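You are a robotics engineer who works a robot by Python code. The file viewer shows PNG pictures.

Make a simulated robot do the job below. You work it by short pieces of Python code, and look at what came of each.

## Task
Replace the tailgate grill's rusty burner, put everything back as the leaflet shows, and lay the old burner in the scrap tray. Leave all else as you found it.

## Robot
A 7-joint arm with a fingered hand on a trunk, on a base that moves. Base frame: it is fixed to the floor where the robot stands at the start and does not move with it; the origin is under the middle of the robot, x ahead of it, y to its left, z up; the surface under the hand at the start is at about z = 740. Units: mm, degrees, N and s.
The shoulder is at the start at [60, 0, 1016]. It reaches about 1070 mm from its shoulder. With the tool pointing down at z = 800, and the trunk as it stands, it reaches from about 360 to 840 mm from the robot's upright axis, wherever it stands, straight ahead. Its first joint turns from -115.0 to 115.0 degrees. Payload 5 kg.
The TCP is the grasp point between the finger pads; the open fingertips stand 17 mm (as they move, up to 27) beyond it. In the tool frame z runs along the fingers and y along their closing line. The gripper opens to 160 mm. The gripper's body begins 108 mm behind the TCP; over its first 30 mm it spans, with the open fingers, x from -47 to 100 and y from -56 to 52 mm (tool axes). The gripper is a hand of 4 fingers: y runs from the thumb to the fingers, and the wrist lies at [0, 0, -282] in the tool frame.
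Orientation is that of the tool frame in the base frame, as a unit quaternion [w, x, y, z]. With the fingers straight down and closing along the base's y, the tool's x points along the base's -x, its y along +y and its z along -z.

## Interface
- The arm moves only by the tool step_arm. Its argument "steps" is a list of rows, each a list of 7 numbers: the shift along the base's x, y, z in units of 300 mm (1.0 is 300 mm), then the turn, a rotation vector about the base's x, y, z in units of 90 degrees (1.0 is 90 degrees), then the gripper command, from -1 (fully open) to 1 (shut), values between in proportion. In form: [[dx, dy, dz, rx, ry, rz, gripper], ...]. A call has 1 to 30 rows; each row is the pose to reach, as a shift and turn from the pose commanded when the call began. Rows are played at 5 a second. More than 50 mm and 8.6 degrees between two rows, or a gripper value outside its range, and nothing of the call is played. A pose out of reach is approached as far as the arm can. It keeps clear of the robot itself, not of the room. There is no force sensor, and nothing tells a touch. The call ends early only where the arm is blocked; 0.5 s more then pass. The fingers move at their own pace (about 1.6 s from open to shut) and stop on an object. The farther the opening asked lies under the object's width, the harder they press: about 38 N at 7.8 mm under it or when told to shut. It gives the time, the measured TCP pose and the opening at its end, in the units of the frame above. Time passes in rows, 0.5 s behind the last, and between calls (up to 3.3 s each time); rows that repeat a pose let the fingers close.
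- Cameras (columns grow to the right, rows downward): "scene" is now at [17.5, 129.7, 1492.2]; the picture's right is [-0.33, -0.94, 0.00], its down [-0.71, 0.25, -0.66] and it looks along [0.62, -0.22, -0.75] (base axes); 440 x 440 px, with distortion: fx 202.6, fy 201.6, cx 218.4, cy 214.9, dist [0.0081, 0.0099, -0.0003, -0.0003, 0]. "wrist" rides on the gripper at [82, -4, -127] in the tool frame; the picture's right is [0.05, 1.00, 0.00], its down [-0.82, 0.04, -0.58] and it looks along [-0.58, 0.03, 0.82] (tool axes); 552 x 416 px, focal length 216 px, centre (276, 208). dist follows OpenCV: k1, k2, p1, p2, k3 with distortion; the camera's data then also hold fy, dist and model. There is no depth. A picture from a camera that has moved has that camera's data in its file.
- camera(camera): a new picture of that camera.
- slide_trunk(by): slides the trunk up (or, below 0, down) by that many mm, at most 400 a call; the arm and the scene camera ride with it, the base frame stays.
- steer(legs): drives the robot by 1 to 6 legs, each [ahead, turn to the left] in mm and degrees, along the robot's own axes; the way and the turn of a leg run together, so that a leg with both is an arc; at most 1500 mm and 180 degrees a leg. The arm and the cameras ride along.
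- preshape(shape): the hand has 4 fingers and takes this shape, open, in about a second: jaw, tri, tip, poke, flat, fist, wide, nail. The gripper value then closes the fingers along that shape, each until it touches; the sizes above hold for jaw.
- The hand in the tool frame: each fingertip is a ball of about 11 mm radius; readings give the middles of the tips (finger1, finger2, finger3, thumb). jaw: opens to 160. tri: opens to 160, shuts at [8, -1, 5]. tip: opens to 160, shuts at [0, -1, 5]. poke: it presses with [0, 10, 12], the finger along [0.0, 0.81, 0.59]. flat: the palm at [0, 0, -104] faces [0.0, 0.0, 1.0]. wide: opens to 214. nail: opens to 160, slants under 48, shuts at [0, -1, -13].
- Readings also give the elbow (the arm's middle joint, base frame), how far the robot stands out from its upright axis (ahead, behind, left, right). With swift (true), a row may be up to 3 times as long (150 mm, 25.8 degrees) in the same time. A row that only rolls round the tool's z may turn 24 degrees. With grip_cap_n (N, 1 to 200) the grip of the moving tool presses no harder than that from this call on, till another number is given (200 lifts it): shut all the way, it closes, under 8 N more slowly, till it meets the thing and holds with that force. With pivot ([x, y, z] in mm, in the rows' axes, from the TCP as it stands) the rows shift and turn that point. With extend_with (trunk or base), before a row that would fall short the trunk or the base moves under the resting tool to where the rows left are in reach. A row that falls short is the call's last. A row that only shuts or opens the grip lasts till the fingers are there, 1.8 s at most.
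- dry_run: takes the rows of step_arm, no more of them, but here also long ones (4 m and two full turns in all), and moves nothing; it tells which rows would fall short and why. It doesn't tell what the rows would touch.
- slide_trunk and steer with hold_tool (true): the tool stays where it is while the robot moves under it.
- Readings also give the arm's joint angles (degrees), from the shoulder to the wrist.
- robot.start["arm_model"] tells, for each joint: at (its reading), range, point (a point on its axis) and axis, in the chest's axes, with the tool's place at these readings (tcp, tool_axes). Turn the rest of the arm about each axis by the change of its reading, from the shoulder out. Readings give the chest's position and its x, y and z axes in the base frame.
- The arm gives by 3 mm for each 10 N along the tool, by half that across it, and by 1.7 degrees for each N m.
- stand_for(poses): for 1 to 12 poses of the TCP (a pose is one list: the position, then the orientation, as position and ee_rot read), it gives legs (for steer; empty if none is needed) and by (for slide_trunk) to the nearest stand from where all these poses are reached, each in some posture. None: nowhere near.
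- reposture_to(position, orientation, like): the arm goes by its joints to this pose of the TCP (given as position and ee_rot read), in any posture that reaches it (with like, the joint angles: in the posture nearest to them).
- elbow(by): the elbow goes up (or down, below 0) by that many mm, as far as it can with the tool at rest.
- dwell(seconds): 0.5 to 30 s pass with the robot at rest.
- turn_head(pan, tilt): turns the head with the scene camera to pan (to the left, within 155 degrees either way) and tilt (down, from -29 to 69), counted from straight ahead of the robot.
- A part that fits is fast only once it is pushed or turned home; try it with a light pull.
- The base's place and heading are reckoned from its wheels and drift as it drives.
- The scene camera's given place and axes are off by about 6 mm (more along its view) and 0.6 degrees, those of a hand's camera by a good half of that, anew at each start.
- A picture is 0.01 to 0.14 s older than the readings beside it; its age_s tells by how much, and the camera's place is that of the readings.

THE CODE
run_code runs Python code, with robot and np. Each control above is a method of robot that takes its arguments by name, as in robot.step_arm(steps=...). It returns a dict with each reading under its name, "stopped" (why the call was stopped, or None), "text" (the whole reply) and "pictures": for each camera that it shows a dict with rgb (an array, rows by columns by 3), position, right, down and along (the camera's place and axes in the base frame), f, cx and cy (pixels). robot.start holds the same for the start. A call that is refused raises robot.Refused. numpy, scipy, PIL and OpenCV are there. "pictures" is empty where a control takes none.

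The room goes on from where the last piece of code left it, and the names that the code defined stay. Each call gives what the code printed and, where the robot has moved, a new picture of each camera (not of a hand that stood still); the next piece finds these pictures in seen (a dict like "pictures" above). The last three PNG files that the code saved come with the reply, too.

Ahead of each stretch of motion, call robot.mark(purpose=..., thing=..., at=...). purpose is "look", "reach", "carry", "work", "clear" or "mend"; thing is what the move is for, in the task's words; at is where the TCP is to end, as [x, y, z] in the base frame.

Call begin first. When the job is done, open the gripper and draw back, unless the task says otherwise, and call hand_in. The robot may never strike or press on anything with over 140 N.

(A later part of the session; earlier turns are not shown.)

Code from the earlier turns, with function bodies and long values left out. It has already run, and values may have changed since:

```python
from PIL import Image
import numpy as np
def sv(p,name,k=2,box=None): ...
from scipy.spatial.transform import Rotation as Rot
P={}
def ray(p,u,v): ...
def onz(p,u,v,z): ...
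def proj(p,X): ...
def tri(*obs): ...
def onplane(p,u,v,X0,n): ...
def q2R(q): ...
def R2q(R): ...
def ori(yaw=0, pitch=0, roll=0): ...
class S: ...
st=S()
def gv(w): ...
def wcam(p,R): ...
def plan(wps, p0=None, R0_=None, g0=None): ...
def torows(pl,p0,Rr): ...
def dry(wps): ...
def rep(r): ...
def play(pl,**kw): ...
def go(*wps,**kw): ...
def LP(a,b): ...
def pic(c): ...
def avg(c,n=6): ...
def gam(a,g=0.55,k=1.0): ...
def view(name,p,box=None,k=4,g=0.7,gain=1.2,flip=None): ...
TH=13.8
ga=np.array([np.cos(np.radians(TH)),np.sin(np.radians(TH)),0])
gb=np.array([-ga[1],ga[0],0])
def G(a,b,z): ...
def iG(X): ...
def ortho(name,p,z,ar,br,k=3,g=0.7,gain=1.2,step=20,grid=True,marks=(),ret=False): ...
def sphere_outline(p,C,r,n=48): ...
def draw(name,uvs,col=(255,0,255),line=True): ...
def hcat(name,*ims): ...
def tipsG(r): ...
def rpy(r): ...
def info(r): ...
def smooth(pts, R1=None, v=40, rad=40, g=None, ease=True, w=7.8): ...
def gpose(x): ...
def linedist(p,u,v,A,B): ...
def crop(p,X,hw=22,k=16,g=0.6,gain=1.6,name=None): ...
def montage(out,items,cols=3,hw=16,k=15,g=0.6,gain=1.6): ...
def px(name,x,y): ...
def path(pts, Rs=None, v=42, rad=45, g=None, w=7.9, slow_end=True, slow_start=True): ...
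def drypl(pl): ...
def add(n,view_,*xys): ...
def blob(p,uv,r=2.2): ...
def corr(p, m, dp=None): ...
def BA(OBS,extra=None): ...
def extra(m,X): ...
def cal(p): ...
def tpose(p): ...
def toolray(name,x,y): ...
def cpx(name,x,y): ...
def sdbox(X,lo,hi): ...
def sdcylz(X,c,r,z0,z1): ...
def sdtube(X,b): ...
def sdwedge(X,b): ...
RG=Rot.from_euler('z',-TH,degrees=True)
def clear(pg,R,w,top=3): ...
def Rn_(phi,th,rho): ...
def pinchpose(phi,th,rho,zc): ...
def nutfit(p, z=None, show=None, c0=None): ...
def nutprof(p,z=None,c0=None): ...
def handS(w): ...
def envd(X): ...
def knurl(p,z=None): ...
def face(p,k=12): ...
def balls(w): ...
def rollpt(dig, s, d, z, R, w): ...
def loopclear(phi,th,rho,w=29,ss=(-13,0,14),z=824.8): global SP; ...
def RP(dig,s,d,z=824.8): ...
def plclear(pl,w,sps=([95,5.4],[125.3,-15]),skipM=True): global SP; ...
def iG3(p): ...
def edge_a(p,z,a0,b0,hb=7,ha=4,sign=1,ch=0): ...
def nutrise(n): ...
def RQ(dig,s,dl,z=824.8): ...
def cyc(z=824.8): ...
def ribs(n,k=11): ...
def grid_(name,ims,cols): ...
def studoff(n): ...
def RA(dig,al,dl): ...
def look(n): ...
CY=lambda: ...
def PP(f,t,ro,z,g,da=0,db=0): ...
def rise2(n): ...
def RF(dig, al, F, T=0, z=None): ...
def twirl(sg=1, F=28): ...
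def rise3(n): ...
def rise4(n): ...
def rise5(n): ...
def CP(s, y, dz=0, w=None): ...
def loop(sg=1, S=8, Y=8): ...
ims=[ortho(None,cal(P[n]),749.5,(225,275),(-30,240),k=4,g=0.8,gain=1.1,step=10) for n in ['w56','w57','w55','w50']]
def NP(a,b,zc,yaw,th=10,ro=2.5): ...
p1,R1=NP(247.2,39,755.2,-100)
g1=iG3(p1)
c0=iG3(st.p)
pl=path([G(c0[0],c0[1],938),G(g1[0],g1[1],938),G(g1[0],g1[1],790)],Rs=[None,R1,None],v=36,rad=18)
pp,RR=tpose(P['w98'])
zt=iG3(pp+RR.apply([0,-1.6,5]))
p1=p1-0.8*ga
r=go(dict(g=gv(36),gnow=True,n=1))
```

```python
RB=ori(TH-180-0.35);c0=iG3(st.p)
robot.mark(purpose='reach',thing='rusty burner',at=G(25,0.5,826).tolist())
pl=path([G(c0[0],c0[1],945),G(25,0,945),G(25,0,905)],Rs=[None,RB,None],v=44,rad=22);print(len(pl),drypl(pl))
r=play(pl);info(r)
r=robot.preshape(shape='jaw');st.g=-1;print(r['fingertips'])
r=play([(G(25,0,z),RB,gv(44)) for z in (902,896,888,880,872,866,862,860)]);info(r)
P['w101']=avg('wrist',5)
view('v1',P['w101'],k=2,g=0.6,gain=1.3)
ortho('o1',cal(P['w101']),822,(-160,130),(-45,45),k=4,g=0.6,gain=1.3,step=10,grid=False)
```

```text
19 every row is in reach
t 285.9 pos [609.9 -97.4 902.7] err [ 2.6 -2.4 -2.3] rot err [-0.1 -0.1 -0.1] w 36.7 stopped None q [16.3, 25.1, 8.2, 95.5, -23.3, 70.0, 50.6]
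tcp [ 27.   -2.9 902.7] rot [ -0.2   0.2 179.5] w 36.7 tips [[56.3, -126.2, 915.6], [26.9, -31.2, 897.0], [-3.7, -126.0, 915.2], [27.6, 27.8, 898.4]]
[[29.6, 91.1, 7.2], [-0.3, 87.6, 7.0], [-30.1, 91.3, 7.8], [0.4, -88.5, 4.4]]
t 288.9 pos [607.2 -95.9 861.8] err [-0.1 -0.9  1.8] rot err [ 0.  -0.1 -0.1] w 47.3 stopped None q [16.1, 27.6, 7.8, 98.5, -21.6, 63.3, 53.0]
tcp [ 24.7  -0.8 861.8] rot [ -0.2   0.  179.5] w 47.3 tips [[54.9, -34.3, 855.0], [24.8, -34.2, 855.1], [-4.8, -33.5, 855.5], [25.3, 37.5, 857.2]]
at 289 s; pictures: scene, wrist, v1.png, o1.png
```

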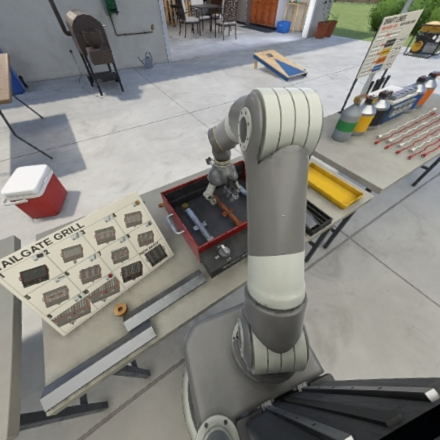

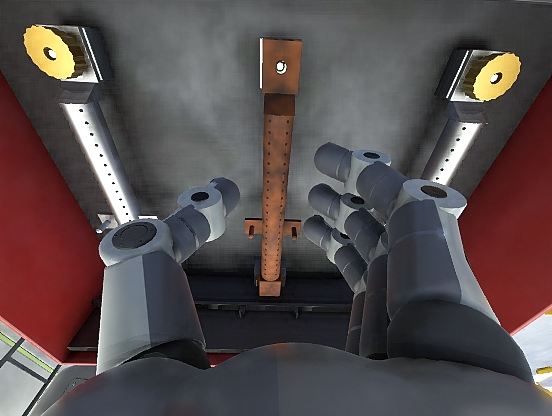

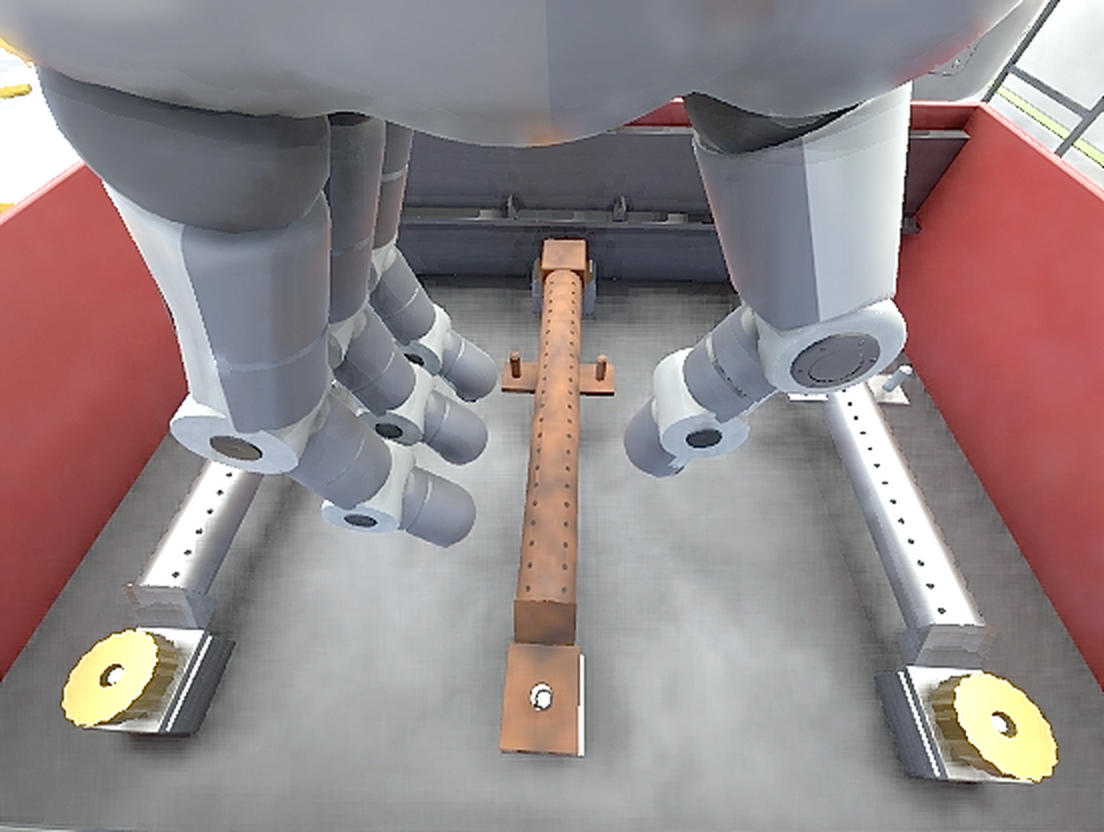

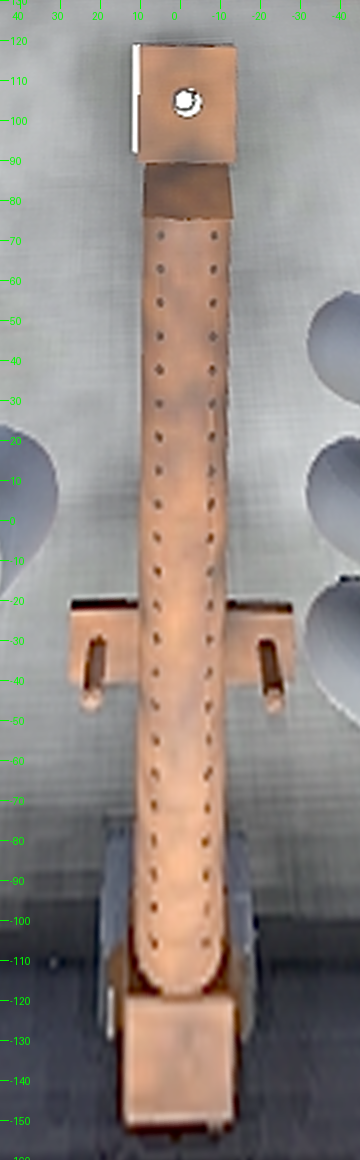

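```python
RB=ori(TH-180-0.5);pB=G(26,-1.5,827)
r=play(path([pB],Rs=[RB],v=14,g=gv(40)));info(r)
r=go(dict(g=1,gnow=True,n=1),grip_cap_n=38);info(r)
P['w102']=avg('wrist',4)
def tiltB(ang,da=0,dz=0,piv=(-125,0,820),p=None,R=None):
    # raise the rear by ang (deg) about the pivot, then shift
    p=pB if p is None else p;R=RB if R is None else R
    Q=Rot.from_rotvec(-np.radians(ang)*gb);c=G(*piv);return (c+Q.apply(p-c)+da*ga+np.array([0,0,dz]),Q*R,1)
print(iG3(tiltB(4)[0]))
robot.mark(purpose='work',thing='rusty burner',at=tiltB(4.1,20,0.5)[0].tolist())
r=play([tiltB(a,0,dz) for a,dz in [(0.8,.2),(2,.4),(3.2,.5),(4.1,.5)]]);info(r)
P['w103']=avg('wrist',4)
view('v1',P['w102'],box=(176,100,376,416),k=3,g=0.6,gain=1.3);view('v2',P['w103'],box=(176,100,376,416),k=3,g=0.6,gain=1.3)
hcat('o1',Image.open('v1.png'),Image.open('v2.png'));import os;os.remove('v1.png');os.remove('v2.png')
```

```text
t 290.6 pos [609.6 -98.6 826.1] err [ 1.  -2.3 -0.9] rot err [ 0.  -0.1  0. ] w 41.2 stopped None q [15.8, 30.6, 7.3, 99.3, -20.6, 58.8, 54.6]
tcp [ 26.4  -4.  826.1] rot [ -0.2   0.  179.5] w 41.2 tips [[56.1, -33.7, 820.0], [25.7, -34.7, 820.1], [-3.2, -34.2, 820.1], [26.4, 29.3, 822.1]]
t 292.3 pos [609.6 -98.8 826.2] err [ 1.  -2.5 -0.8] rot err [-0.1 -0.1  0. ] w 19.4 stopped None q [15.8, 30.6, 7.3, 99.3, -20.6, 58.8, 54.5]
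tcp [ 26.4  -4.2 826.2] rot [ -0.2   0.2 179.5] w 19.4 tips [[55.3, -18.9, 821.4], [26.4, -18.4, 820.0], [-3.8, -18.4, 820.2], [27.0, 22.1, 822.0]]
[ 25.1  -1.5 837.5]
t 293.6 pos [608.3 -95.8 839.1] err [0.6 0.7 0.8] rot err [-0.2  0.   0.4] w 17.5 stopped None q [17.5, 27.3, 8.4, 102.9, -17.5, 54.0, 54.0]
tcp [ 25.8  -1.  839.1] rot [ -6.3   0.2 179.8] w 17.5 tips [[56.0, -14.1, 835.4], [26.2, -13.2, 832.6], [-3.9, -13.8, 830.5], [26.2, 24.5, 835.6]]
at 294 s; pictures: scene, wrist, o1.png
```

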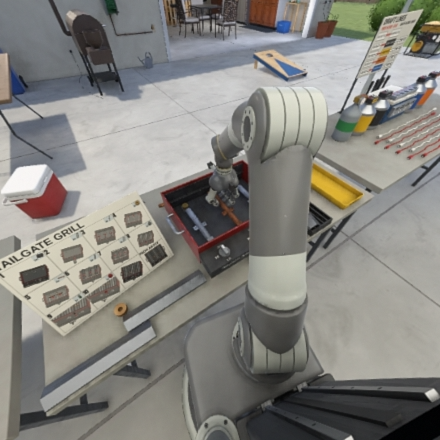

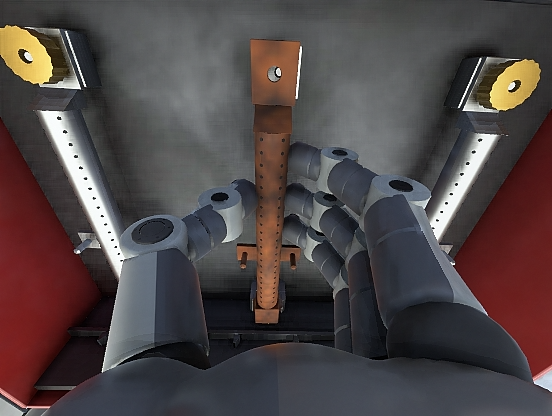

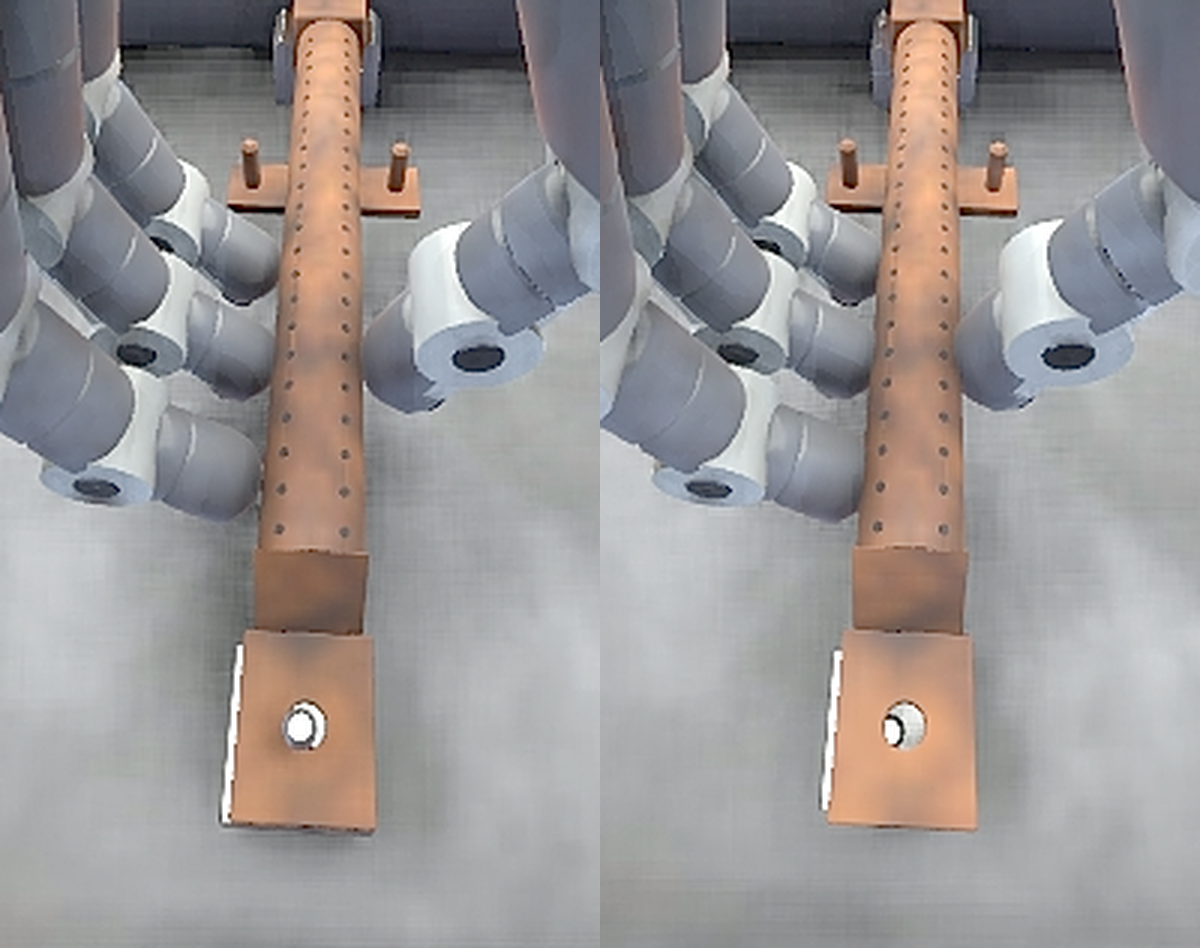

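```python
pB=pB-1.8*gb
r=play([tiltB(4.1,da,0.5) for da in (2,7,13,18,20)]);info(r)
P['w104']=avg('wrist',6)
view('v1',P['w104'],k=2,g=0.6,gain=1.3)
view('v2',P['w104'],box=(240,60,330,150),k=10,g=0.5,gain=1.6)
```

```text
t 295.1 pos [626.8 -92.6 839.6] err [-0.8  0.8  1.3] rot err [-0.2  0.   0.3] w 18.2 stopped None q [16.4, 29.6, 8.1, 99.1, -18.2, 55.7, 54.4]
tcp [ 44.5  -2.3 839.6] rot [ -6.3   0.2 179.7] w 18.2 tips [[74.7, -15.4, 835.9], [44.9, -14.5, 833.1], [14.6, -15.4, 831.1], [45.0, 23.2, 836.1]]
at 295 s; pictures: scene, wrist, v1.png, v2.png
```

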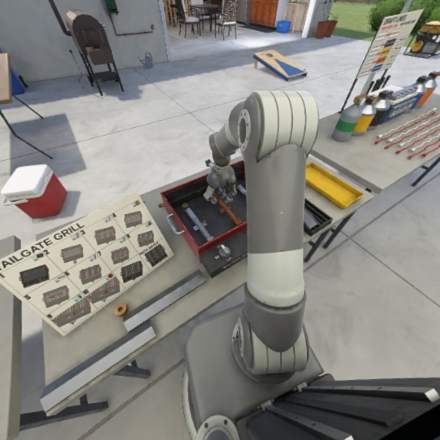

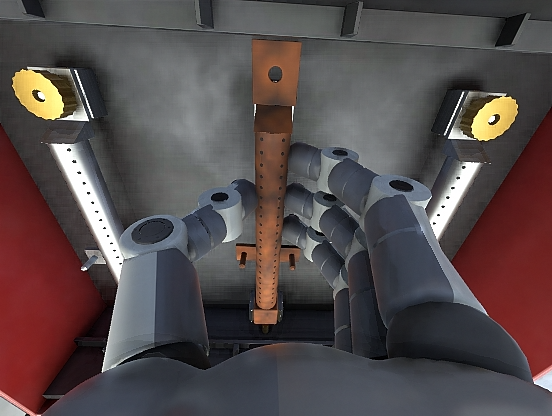

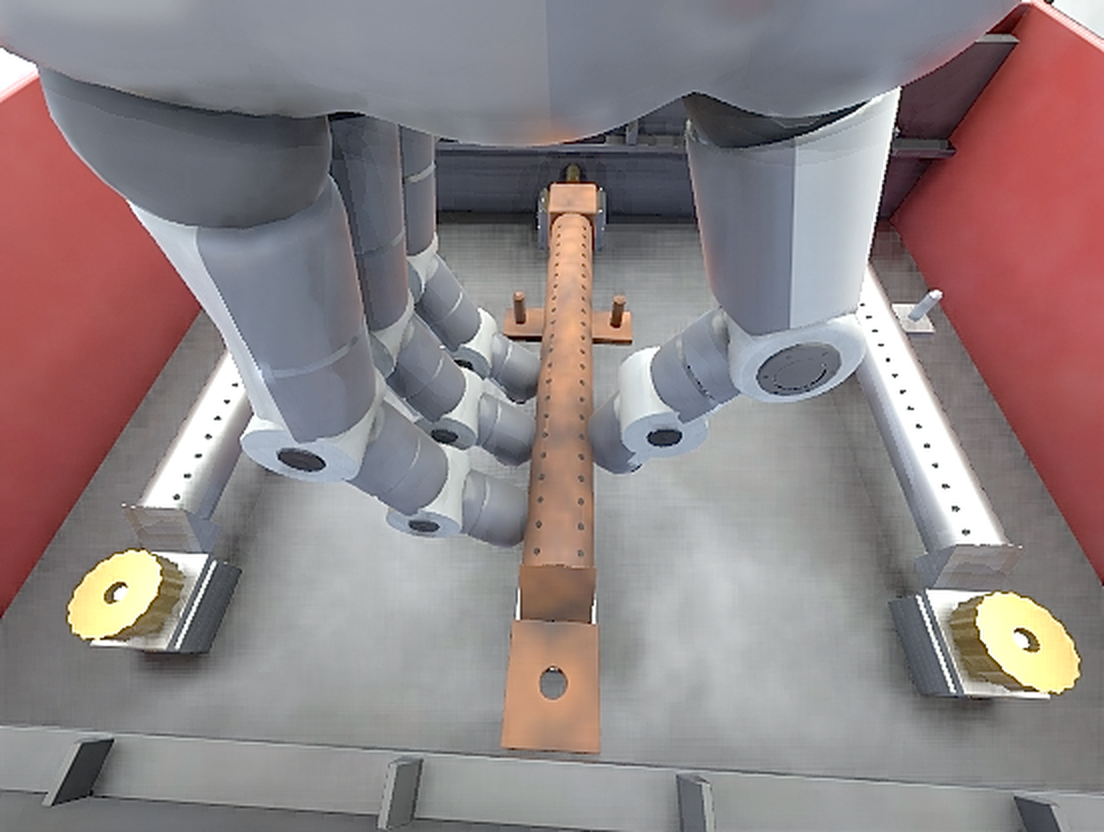

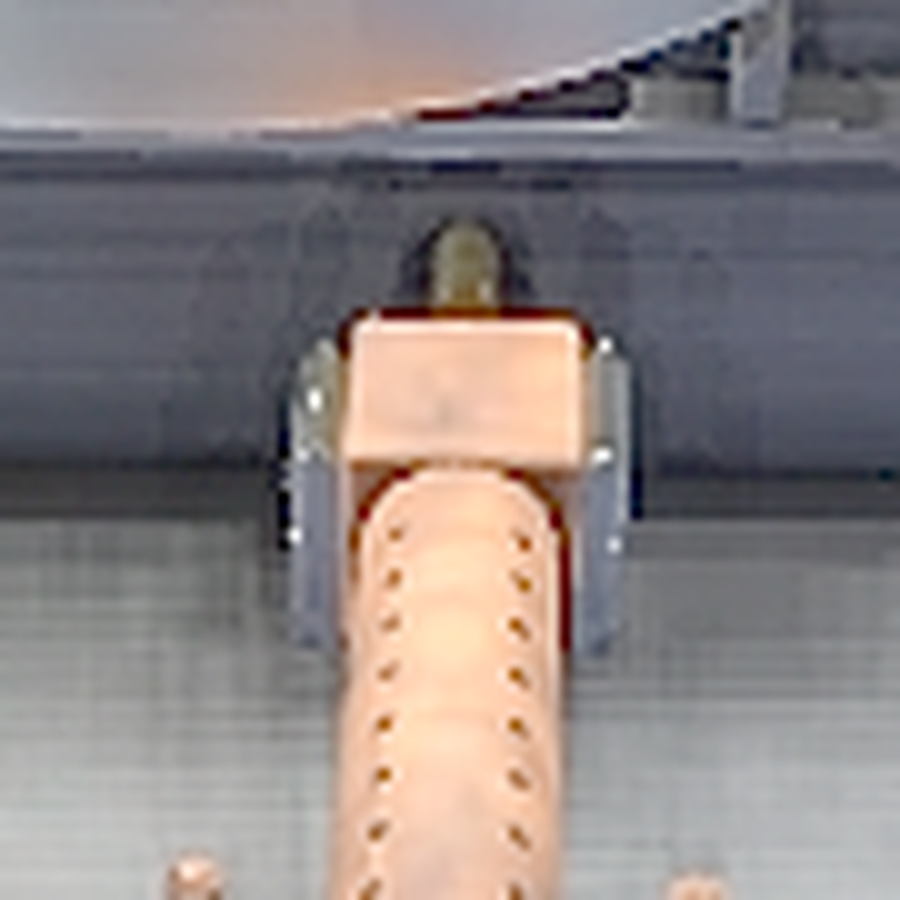

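```python
pS,RS=st.p.copy(),st.R
r=play([tiltB(a,0,0,piv=(125,0,831),p=pS,R=RS) for a in (-0.7,-2,-3.4,-4.3)]);info(r)
P['w105']=avg('wrist',6)
view('v1',P['w104'],box=(240,60,330,150),k=6,g=0.5,gain=1.6);view('v2',P['w105'],box=(240,60,330,150),k=6,g=0.5,gain=1.6)
hcat('o1',Image.open('v1.png'),Image.open('v2.png'));os.remove('v1.png');os.remove('v2.png')
for n in ['s0','s9']:
    pass
ortho('o2',P['s9'],772,(-330,120),(-720,-440),k=2,g=1,gain=1,step=50)
view('v3',P['w56'],box=(0,20,120,220),k=4,g=1,gain=1)
```

```text
t 296.1 pos [629.6 -92.1 844. ] err [ 1.3  1.2 -0.2] rot err [-0.1  0.1 -0.1] w 18.2 stopped None q [14.3, 31.6, 6.9, 94.6, -21.9, 63.6, 53.9]
tcp [ 47.4  -2.5 844. ] rot [  0.6   0.1 179.4] w 18.2 tips [[77.1, -15.8, 838.0], [47.2, -14.7, 837.5], [16.8, -15.4, 837.8], [47.7, 23.0, 840.5]]
at 296 s; pictures: scene, wrist, o1.png, o2.png, v3.png
```

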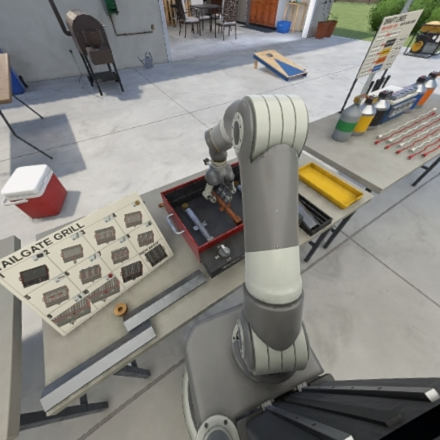

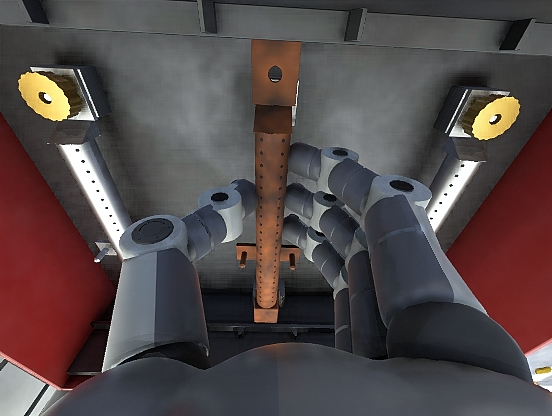

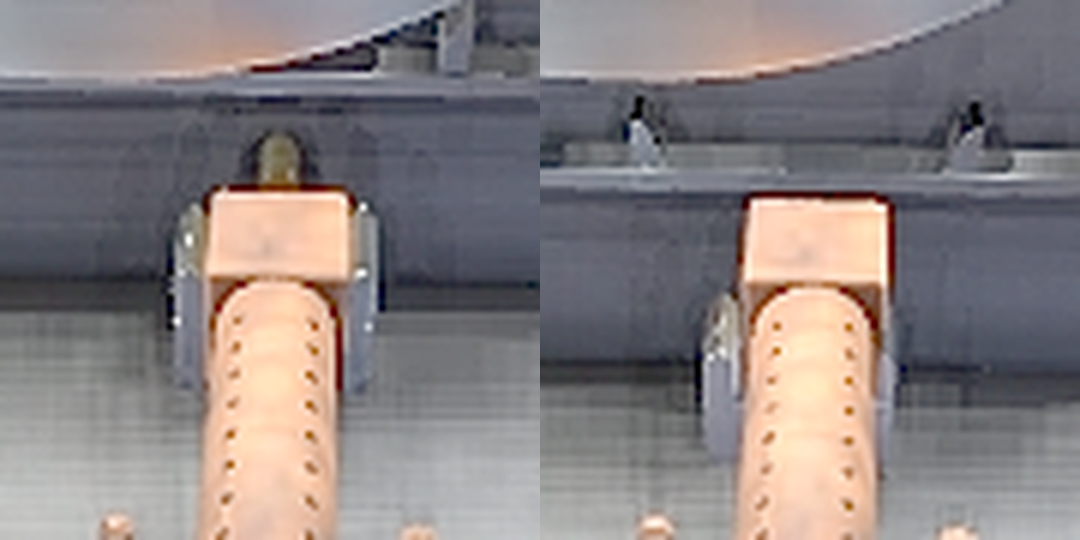

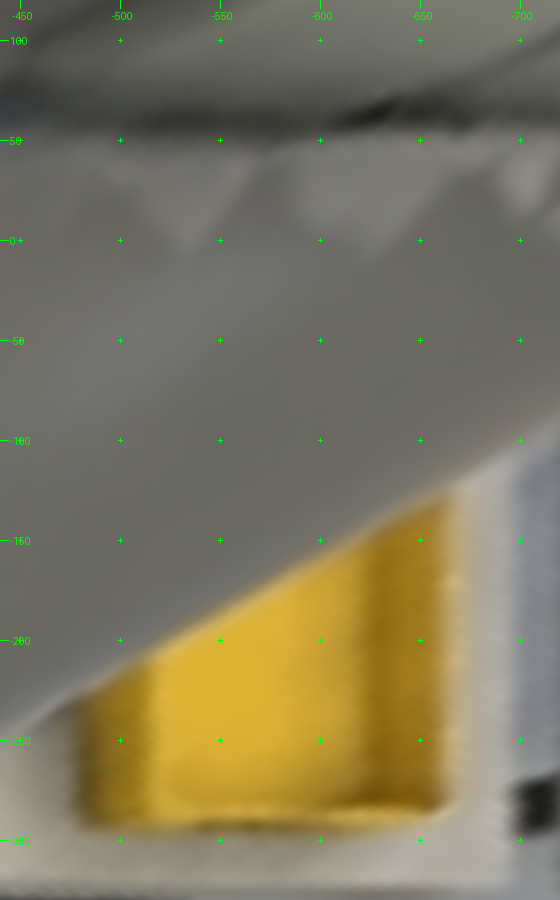

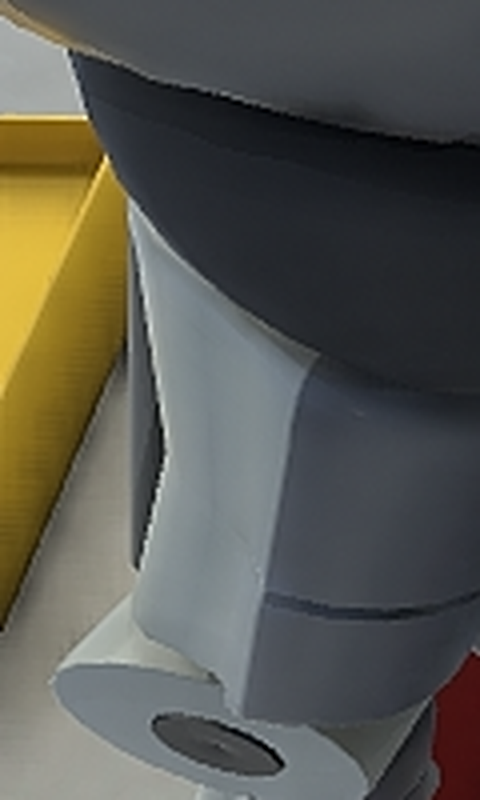

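```python
for ro in (18,21,24,27):
    RT=ori(TH-180,0,ro);print(ro,dry([dict(p=G(33,-2,950),R=RB),dict(p=G(-105,-588,860),R=RT),dict(p=G(-105,-588,765))]).split('\n')[0][:200])
P['s11']=avg('scene',6)
ortho('o2',P['s11'],772,(-330,120),(-720,-440),k=2,g=1,gain=1,step=50)
```

```text
18 would fall short: row 2, 3 (row 2: the arm is stretched; short by 74.0 mm and 2.0 degrees; no clear posture reaches the last pose from here; it does with the base 200.0 mm ahead and 0.0 to the left; i
21 would fall short: row 2, 3 (row 2: the arm is stretched; short by 54.0 mm and 2.0 degrees; no clear posture reaches the last pose from here; it does with the base 200.0 mm ahead and 0.0 to the left; i
24 would fall short: row 2, 3 (row 2: the arm is stretched; short by 31.0 mm and 1.0 degrees; no clear posture reaches the last pose from here; it does with the base 100.0 mm ahead and 0.0 to the left; i
27 would fall short: row 2, 3 (row 2: the arm is stretched; short by 9.0 mm and 0.0 degrees; another posture of the arm reaches the last pose; with extend_with the robot looks for a place from which the
at 296 s; pictures: scene, wrist, o2.png
```

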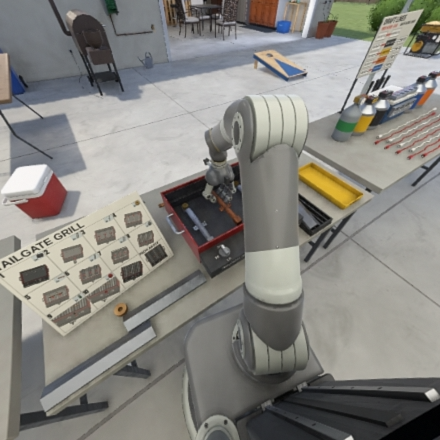

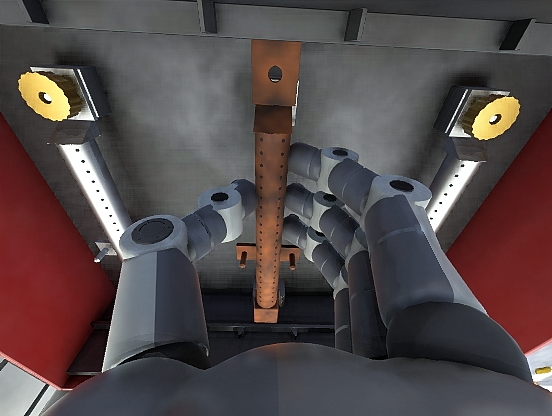

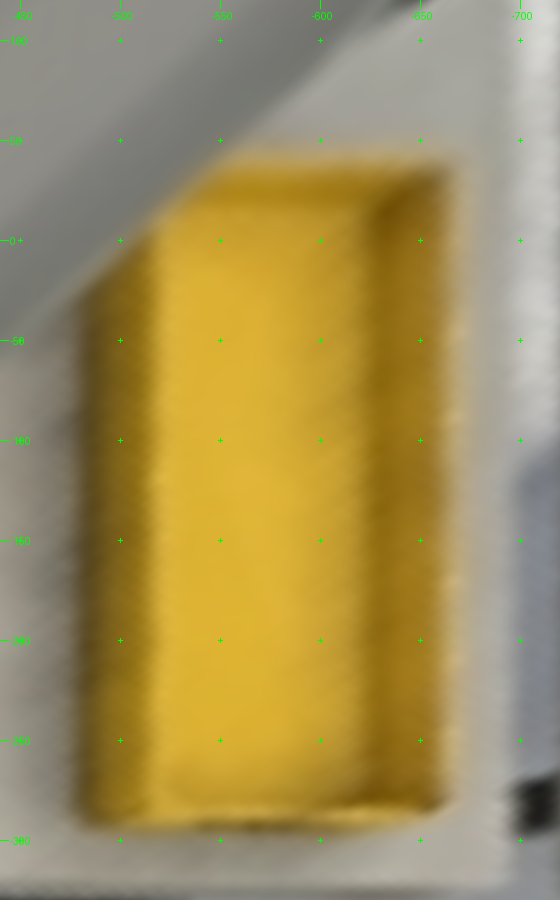

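```python
def reach_ok(p,R,via=True):
    t=dry([dict(p=G(33,-2,950),R=RB),dict(p=G(-100,-400,900),R=R),dict(p=p)]).split('\n')[0];return t.startswith('every')
for yw in (0,8):
  for b_ in (-575,-590,-605):
    for ro in range(18,36,2):
        if reach_ok(G(-112,b_,768),ori(TH-180+yw,0,ro)): print(yw,b_,ro);break
print(robot.stand_for(poses=[list(G(-112,-590,765))+list(np.roll(ori(TH-180,0,5).as_quat(),1))])['text'])
```

```text
0 -575 24
0 -590 28
0 -605 30
8 -575 22
8 -590 26
8 -605 28
legs: [[0.0, -76.0], [309.2, 0.0], [0.0, 76.0]]
by: 0.0
at 296 s; pictures: scene, wrist
```

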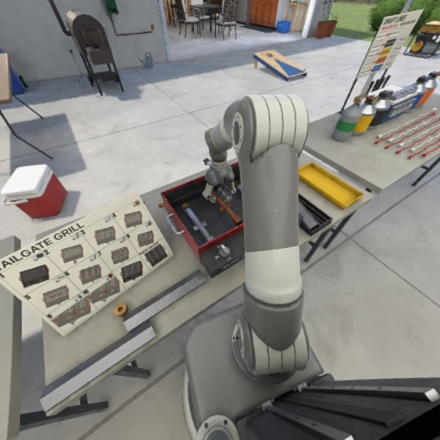

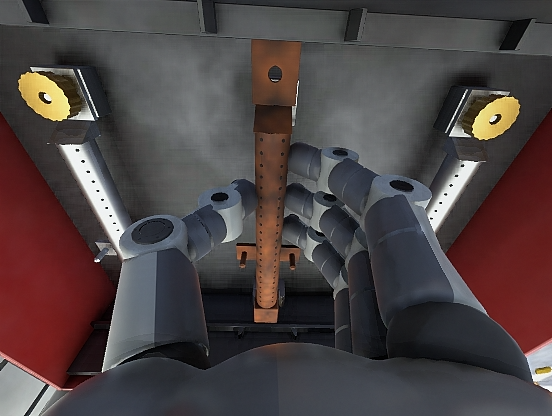

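```python
RT=ori(TH-180+7,0,26);pT=G(-110,-586,771)
robot.mark(purpose='carry',thing='rusty burner',at=pT.tolist())
pl0=[tiltB(-5.6,0,0,piv=(125,0,831),p=pS,R=RS),tiltB(-6.2,-5,1,piv=(125,0,831),p=pS,R=RS),tiltB(-6.2,-11,4,piv=(125,0,831),p=pS,R=RS),tiltB(-6.0,-13,14,piv=(125,0,831),p=pS,R=RS)]
sv_=(st.p,st.R);st.p,st.R=pl0[-1][0],pl0[-1][1];c0=iG3(st.p)
pl1=path([G(c0[0],c0[1],945),G(-20,-300,945),G(-105,-560,880),G(-108,-578,825)],Rs=[RB,ori(TH-177,0,10),ori(TH-173,0,29),ori(TH-173,0,28)],v=42,rad=45,slow_start=False)
st.p,st.R=sv_;pl=pl0+pl1
print(len(pl),drypl(pl))
for p,R,g in pl[:16]: print(iG3(p).round(0),[iG3(p+R.apply(q)).round(0).tolist() for q in ([-162,-3.5,21],[95,-3.5,12])])
```

```text
23 every row is in reach
[ 46.  -3. 846.] [[-116.0, 2.0, 829.0], [141.0, -1.0, 832.0]]
[ 41.  -3. 848.] [[-121.0, 2.0, 833.0], [136.0, -1.0, 832.0]]
[ 35.  -3. 851.] [[-127.0, 2.0, 836.0], [130.0, -1.0, 835.0]]
[ 33.  -3. 861.] [[-129.0, 2.0, 845.0], [128.0, -1.0, 845.0]]
[ 33.  -3. 902.] [[-129.0, 2.0, 883.0], [128.0, -1.0, 888.0]]
[ 31. -18. 938.] [[-131.0, -13.0, 917.0], [126.0, -15.0, 926.0]]
[ 24. -57. 945.] [[-138.0, -55.0, 924.0], [119.0, -54.0, 933.0]]
[ 16. -97. 945.] [[-146.0, -97.0, 924.0], [111.0, -94.0, 933.0]]
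[   9. -138.  945.] [[-153.0, -139.0, 924.0], [104.0, -133.0, 933.0]]
[   2. -178.  945.] [[-160.0, -181.0, 924.0], [97.0, -173.0, 933.0]]
[  -5. -219.  945.] [[-167.0, -224.0, 924.0], [90.0, -213.0, 933.0]]
[ -13. -259.  945.] [[-174.0, -266.0, 924.0], [82.0, -253.0, 933.0]]
[ -21. -299.  942.] [[-183.0, -308.0, 921.0], [73.0, -293.0, 930.0]]
[ -32. -338.  936.] [[-194.0, -349.0, 914.0], [62.0, -331.0, 923.0]]
[ -45. -376.  926.] [[-206.0, -390.0, 905.0], [50.0, -369.0, 914.0]]
[ -57. -414.  917.] [[-218.0, -430.0, 895.0], [38.0, -406.0, 904.0]]
at 296 s; pictures: scene, wrist
```

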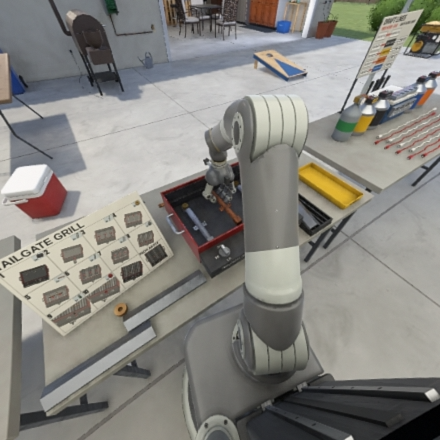

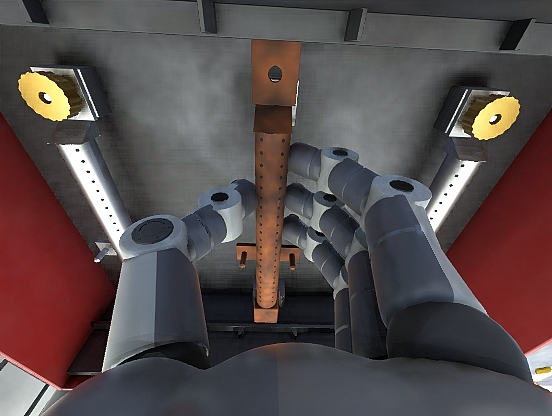

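```python
r=play(pl);info(r)
P['w106']=avg('wrist',5);P['s12']=avg('scene',3)
view('v1',P['w106'],k=2,g=0.9,gain=1.0)
ortho('o1',cal(P['w106']),772,(-330,100),(-700,-470),k=2,g=0.9,gain=1,step=20,grid=False)
```

```text
t 301.2 pos [ 613.  -689.2  824.7] err [-3.  -1.1 -0.3] rot err [-0.1  0.  -0.2] w 18.2 stopped None q [47.8, 66.4, -0.8, 38.4, -27.7, 57.9, 11.7]
tcp [-111.2 -578.4  824.7] rot [   2.4  -42.1 -168.2] w 18.2 tips [[-79.8, -588.9, 825.7], [-109.5, -592.1, 824.7], [-139.6, -596.6, 825.3], [-113.6, -557.7, 809.6]]
at 301 s; pictures: scene, wrist, v1.png, o1.png
```

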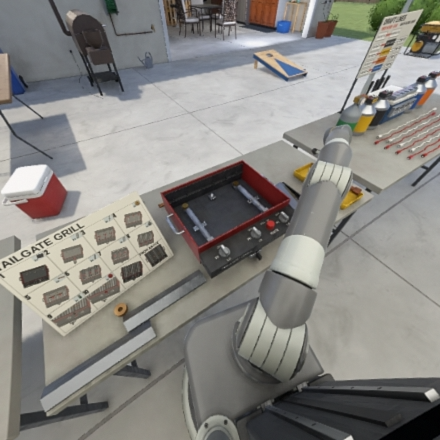

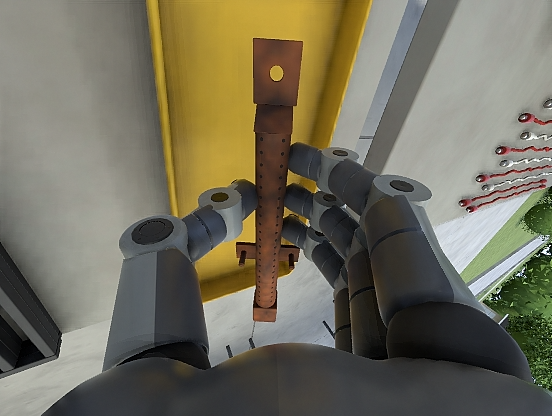

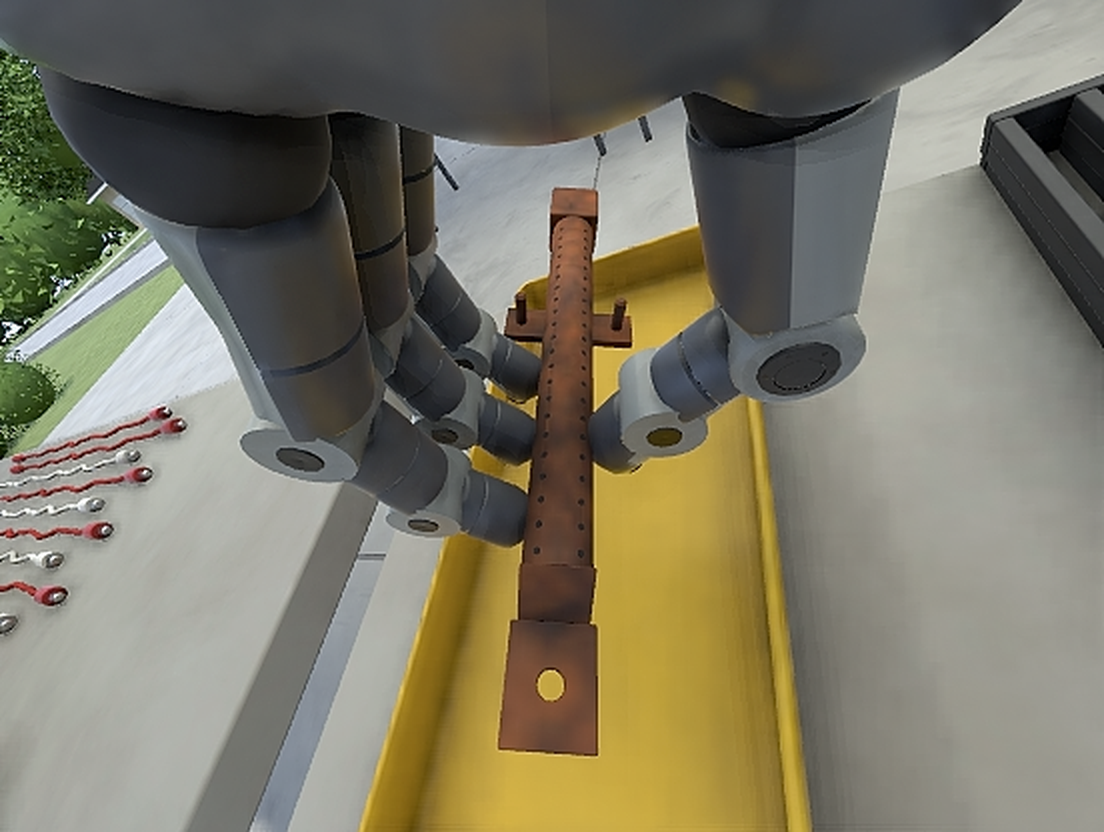

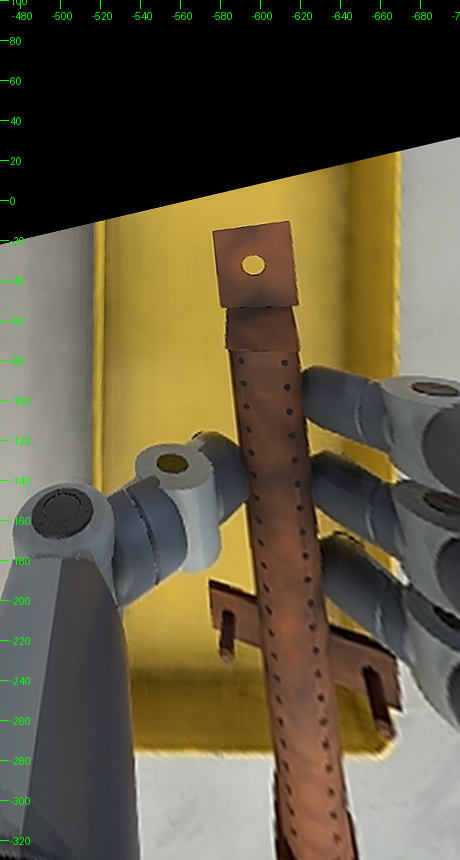

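```python
for ro in (26,27,28,29):
    RT=ori(TH-180+7,0,ro);pT=G(-100,-586,771.5);pl=path([G(-100,-585,795),pT],Rs=[RT,RT],v=18,rad=15);d=drypl(pl)
    if d.startswith('every'): break
print(ro,d,len(pl))
if d.startswith('every'):
    r=play(pl);info(r);P['w107']=avg('wrist',3)
    robot.mark(purpose='clear',thing='rusty burner',at=G(-100,-540,860).tolist())
    r=go(dict(g=gv(38),gnow=True,n=1));info(r);P['w108']=avg('wrist',3)
    view('v1',P['w107'],k=2,g=0.9,gain=1.0);view('v2',P['w108'],k=2,g=0.9,gain=1.0)
```

```text
26 every row is in reach 6
t 302.6 pos [ 626.2 -692.1  774.8] err [0.5 1.8 3.3] rot err [ 0.2  0.2 -0.3] w 18.1 stopped None q [47.6, 77.2, -1.0, 23.6, -27.9, 65.0, 8.2]
tcp [ -99.  -584.3  774.8] rot [   2.2  -38.6 -169. ] w 18.1 tips [[-67.7, -595.0, 775.2], [-97.4, -598.1, 774.2], [-127.5, -602.5, 774.8], [-101.5, -563.0, 760.6]]
t 304.1 pos [ 625.9 -694.2  777.4] err [ 0.2 -0.3  5.9] rot err [-0.3  0.1 -0. ] w 44.7 stopped None q [47.6, 77.1, -1.0, 23.6, -28.0, 64.8, 8.2]
tcp [ -99.8 -586.3  777.4] rot [   2.   -39.4 -168.6] w 44.7 tips [[-66.1, -610.2, 785.0], [-95.3, -615.0, 784.5], [-125.9, -618.6, 784.1], [-104.0, -555.3, 758.1]]
at 305 s; pictures: scene, wrist, v1.png, v2.png
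```

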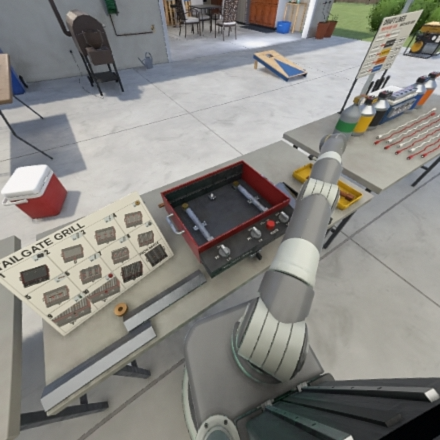

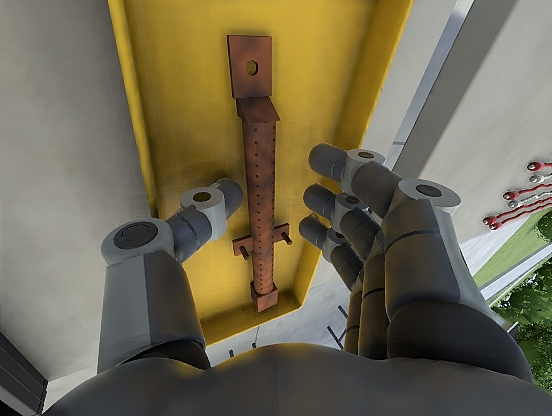

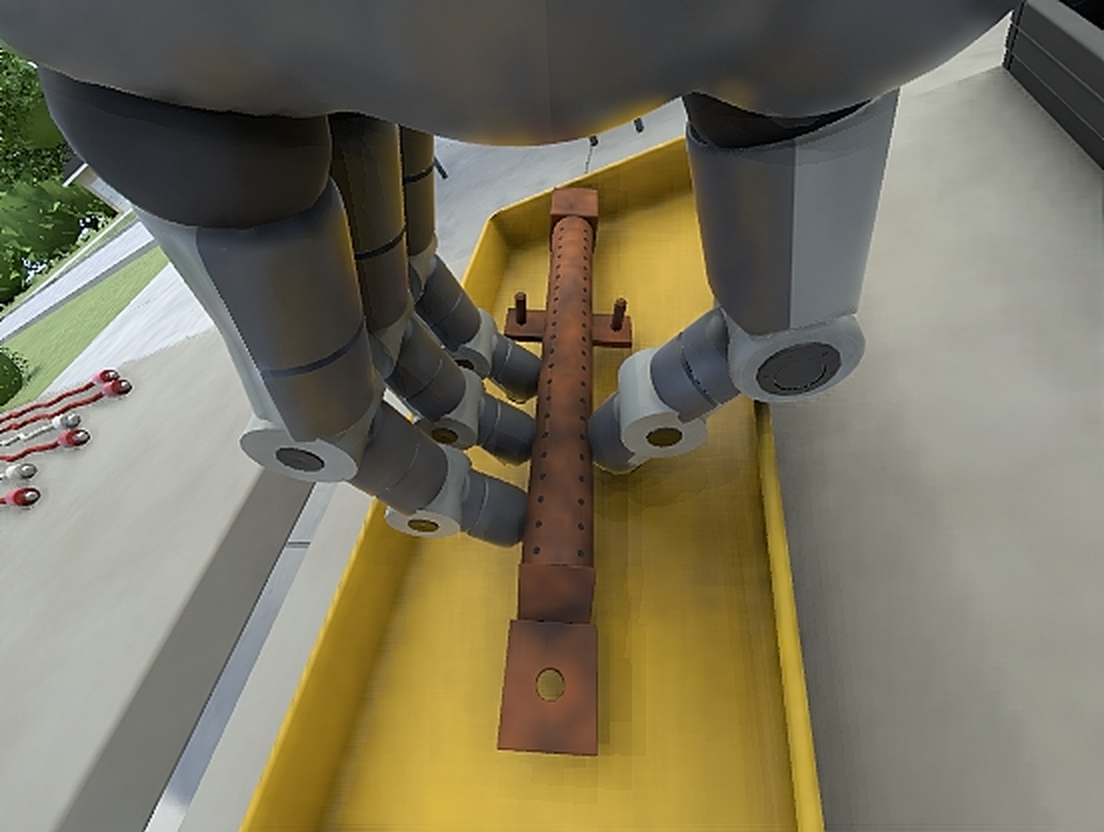

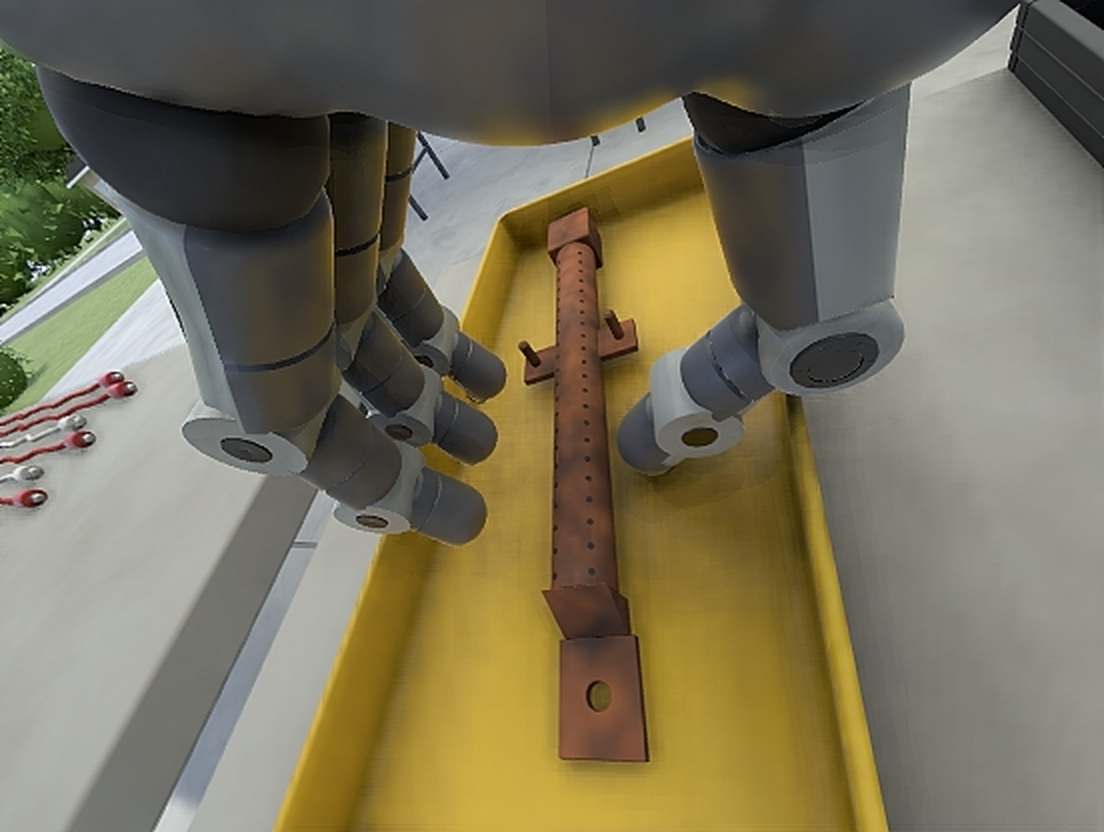

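```python
RNB=ori(TH-248,0,-10)
robot.mark(purpose='reach',thing='new burner',at=G(291,364,760).tolist())
pl=path([G(-102,-575,815),G(-95,-500,950),G(235,130,950),G(282,345,900)],Rs=[None,ori(TH-178,0,24),ori(TH-225,0,-5),RNB],v=46,rad=70,g=gv(44));d=drypl(pl);print(len(pl),d)
for p,R,g in pl: print(iG3(p).round(0),end=' ')
```

```text
28 every row is in reach
[-101. -582.  787.] [-101. -573.  816.] [-100. -552.  856.] [ -98. -531.  894.] [ -91. -503.  928.] [ -76. -466.  947.] [ -56. -426.  950.] [ -36. -387.  950.] [ -15. -347.  950.] [   6. -308.  950.] [  26. -268.  950.] [  47. -229.  950.] [  68. -190.  950.] [  88. -150.  950.] [ 109. -111.  950.] [130. -71. 950.] [150. -32. 950.] [171.   7. 950.] [191.  47. 950.] [212.  86. 950.] [229. 127. 947.] [243. 169. 940.] [253. 211. 931.] [262. 254. 921.] [271. 296. 911.] [277. 324. 905.] [281. 339. 901.] [282. 345. 900.]
at 305 s; pictures: scene, wrist
```

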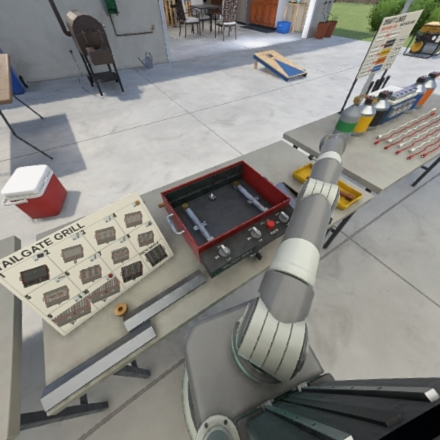

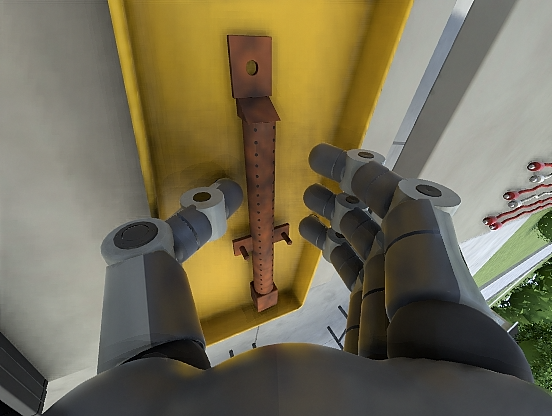

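```python
r=play(pl);info(r);print(r['elbow'],iG3(r['elbow']))
P['w109']=avg('wrist',6);P['s13']=avg('scene',3)
view('v1',P['w109'],k=2,g=0.9,gain=1.0)
ortho('o1',cal(P['w109']),755,(170,390),(240,600),k=3,g=0.9,gain=1,step=20)
```

```text
t 311.0 pos [775.5 300.9 900.9] err [ 0.9 -0.4  0.9] rot err [ 0.  -0.1  0.2] w 43.7 stopped None q [-24.1, 53.6, -5.2, 47.8, -16.4, 81.9, 140.0]
tcp [282.8 344.4 900.9] rot [ -6.6  -9.8 111.9] w 43.7 tips [[265.9, 305.2, 889.3], [254.1, 333.5, 889.3], [243.3, 360.6, 888.9], [315.8, 356.9, 902.6]]
[367.1, 134.2, 1216.6] [-153.6  279.9 1216.6]
at 311 s; pictures: scene, wrist, v1.png, o1.png
```

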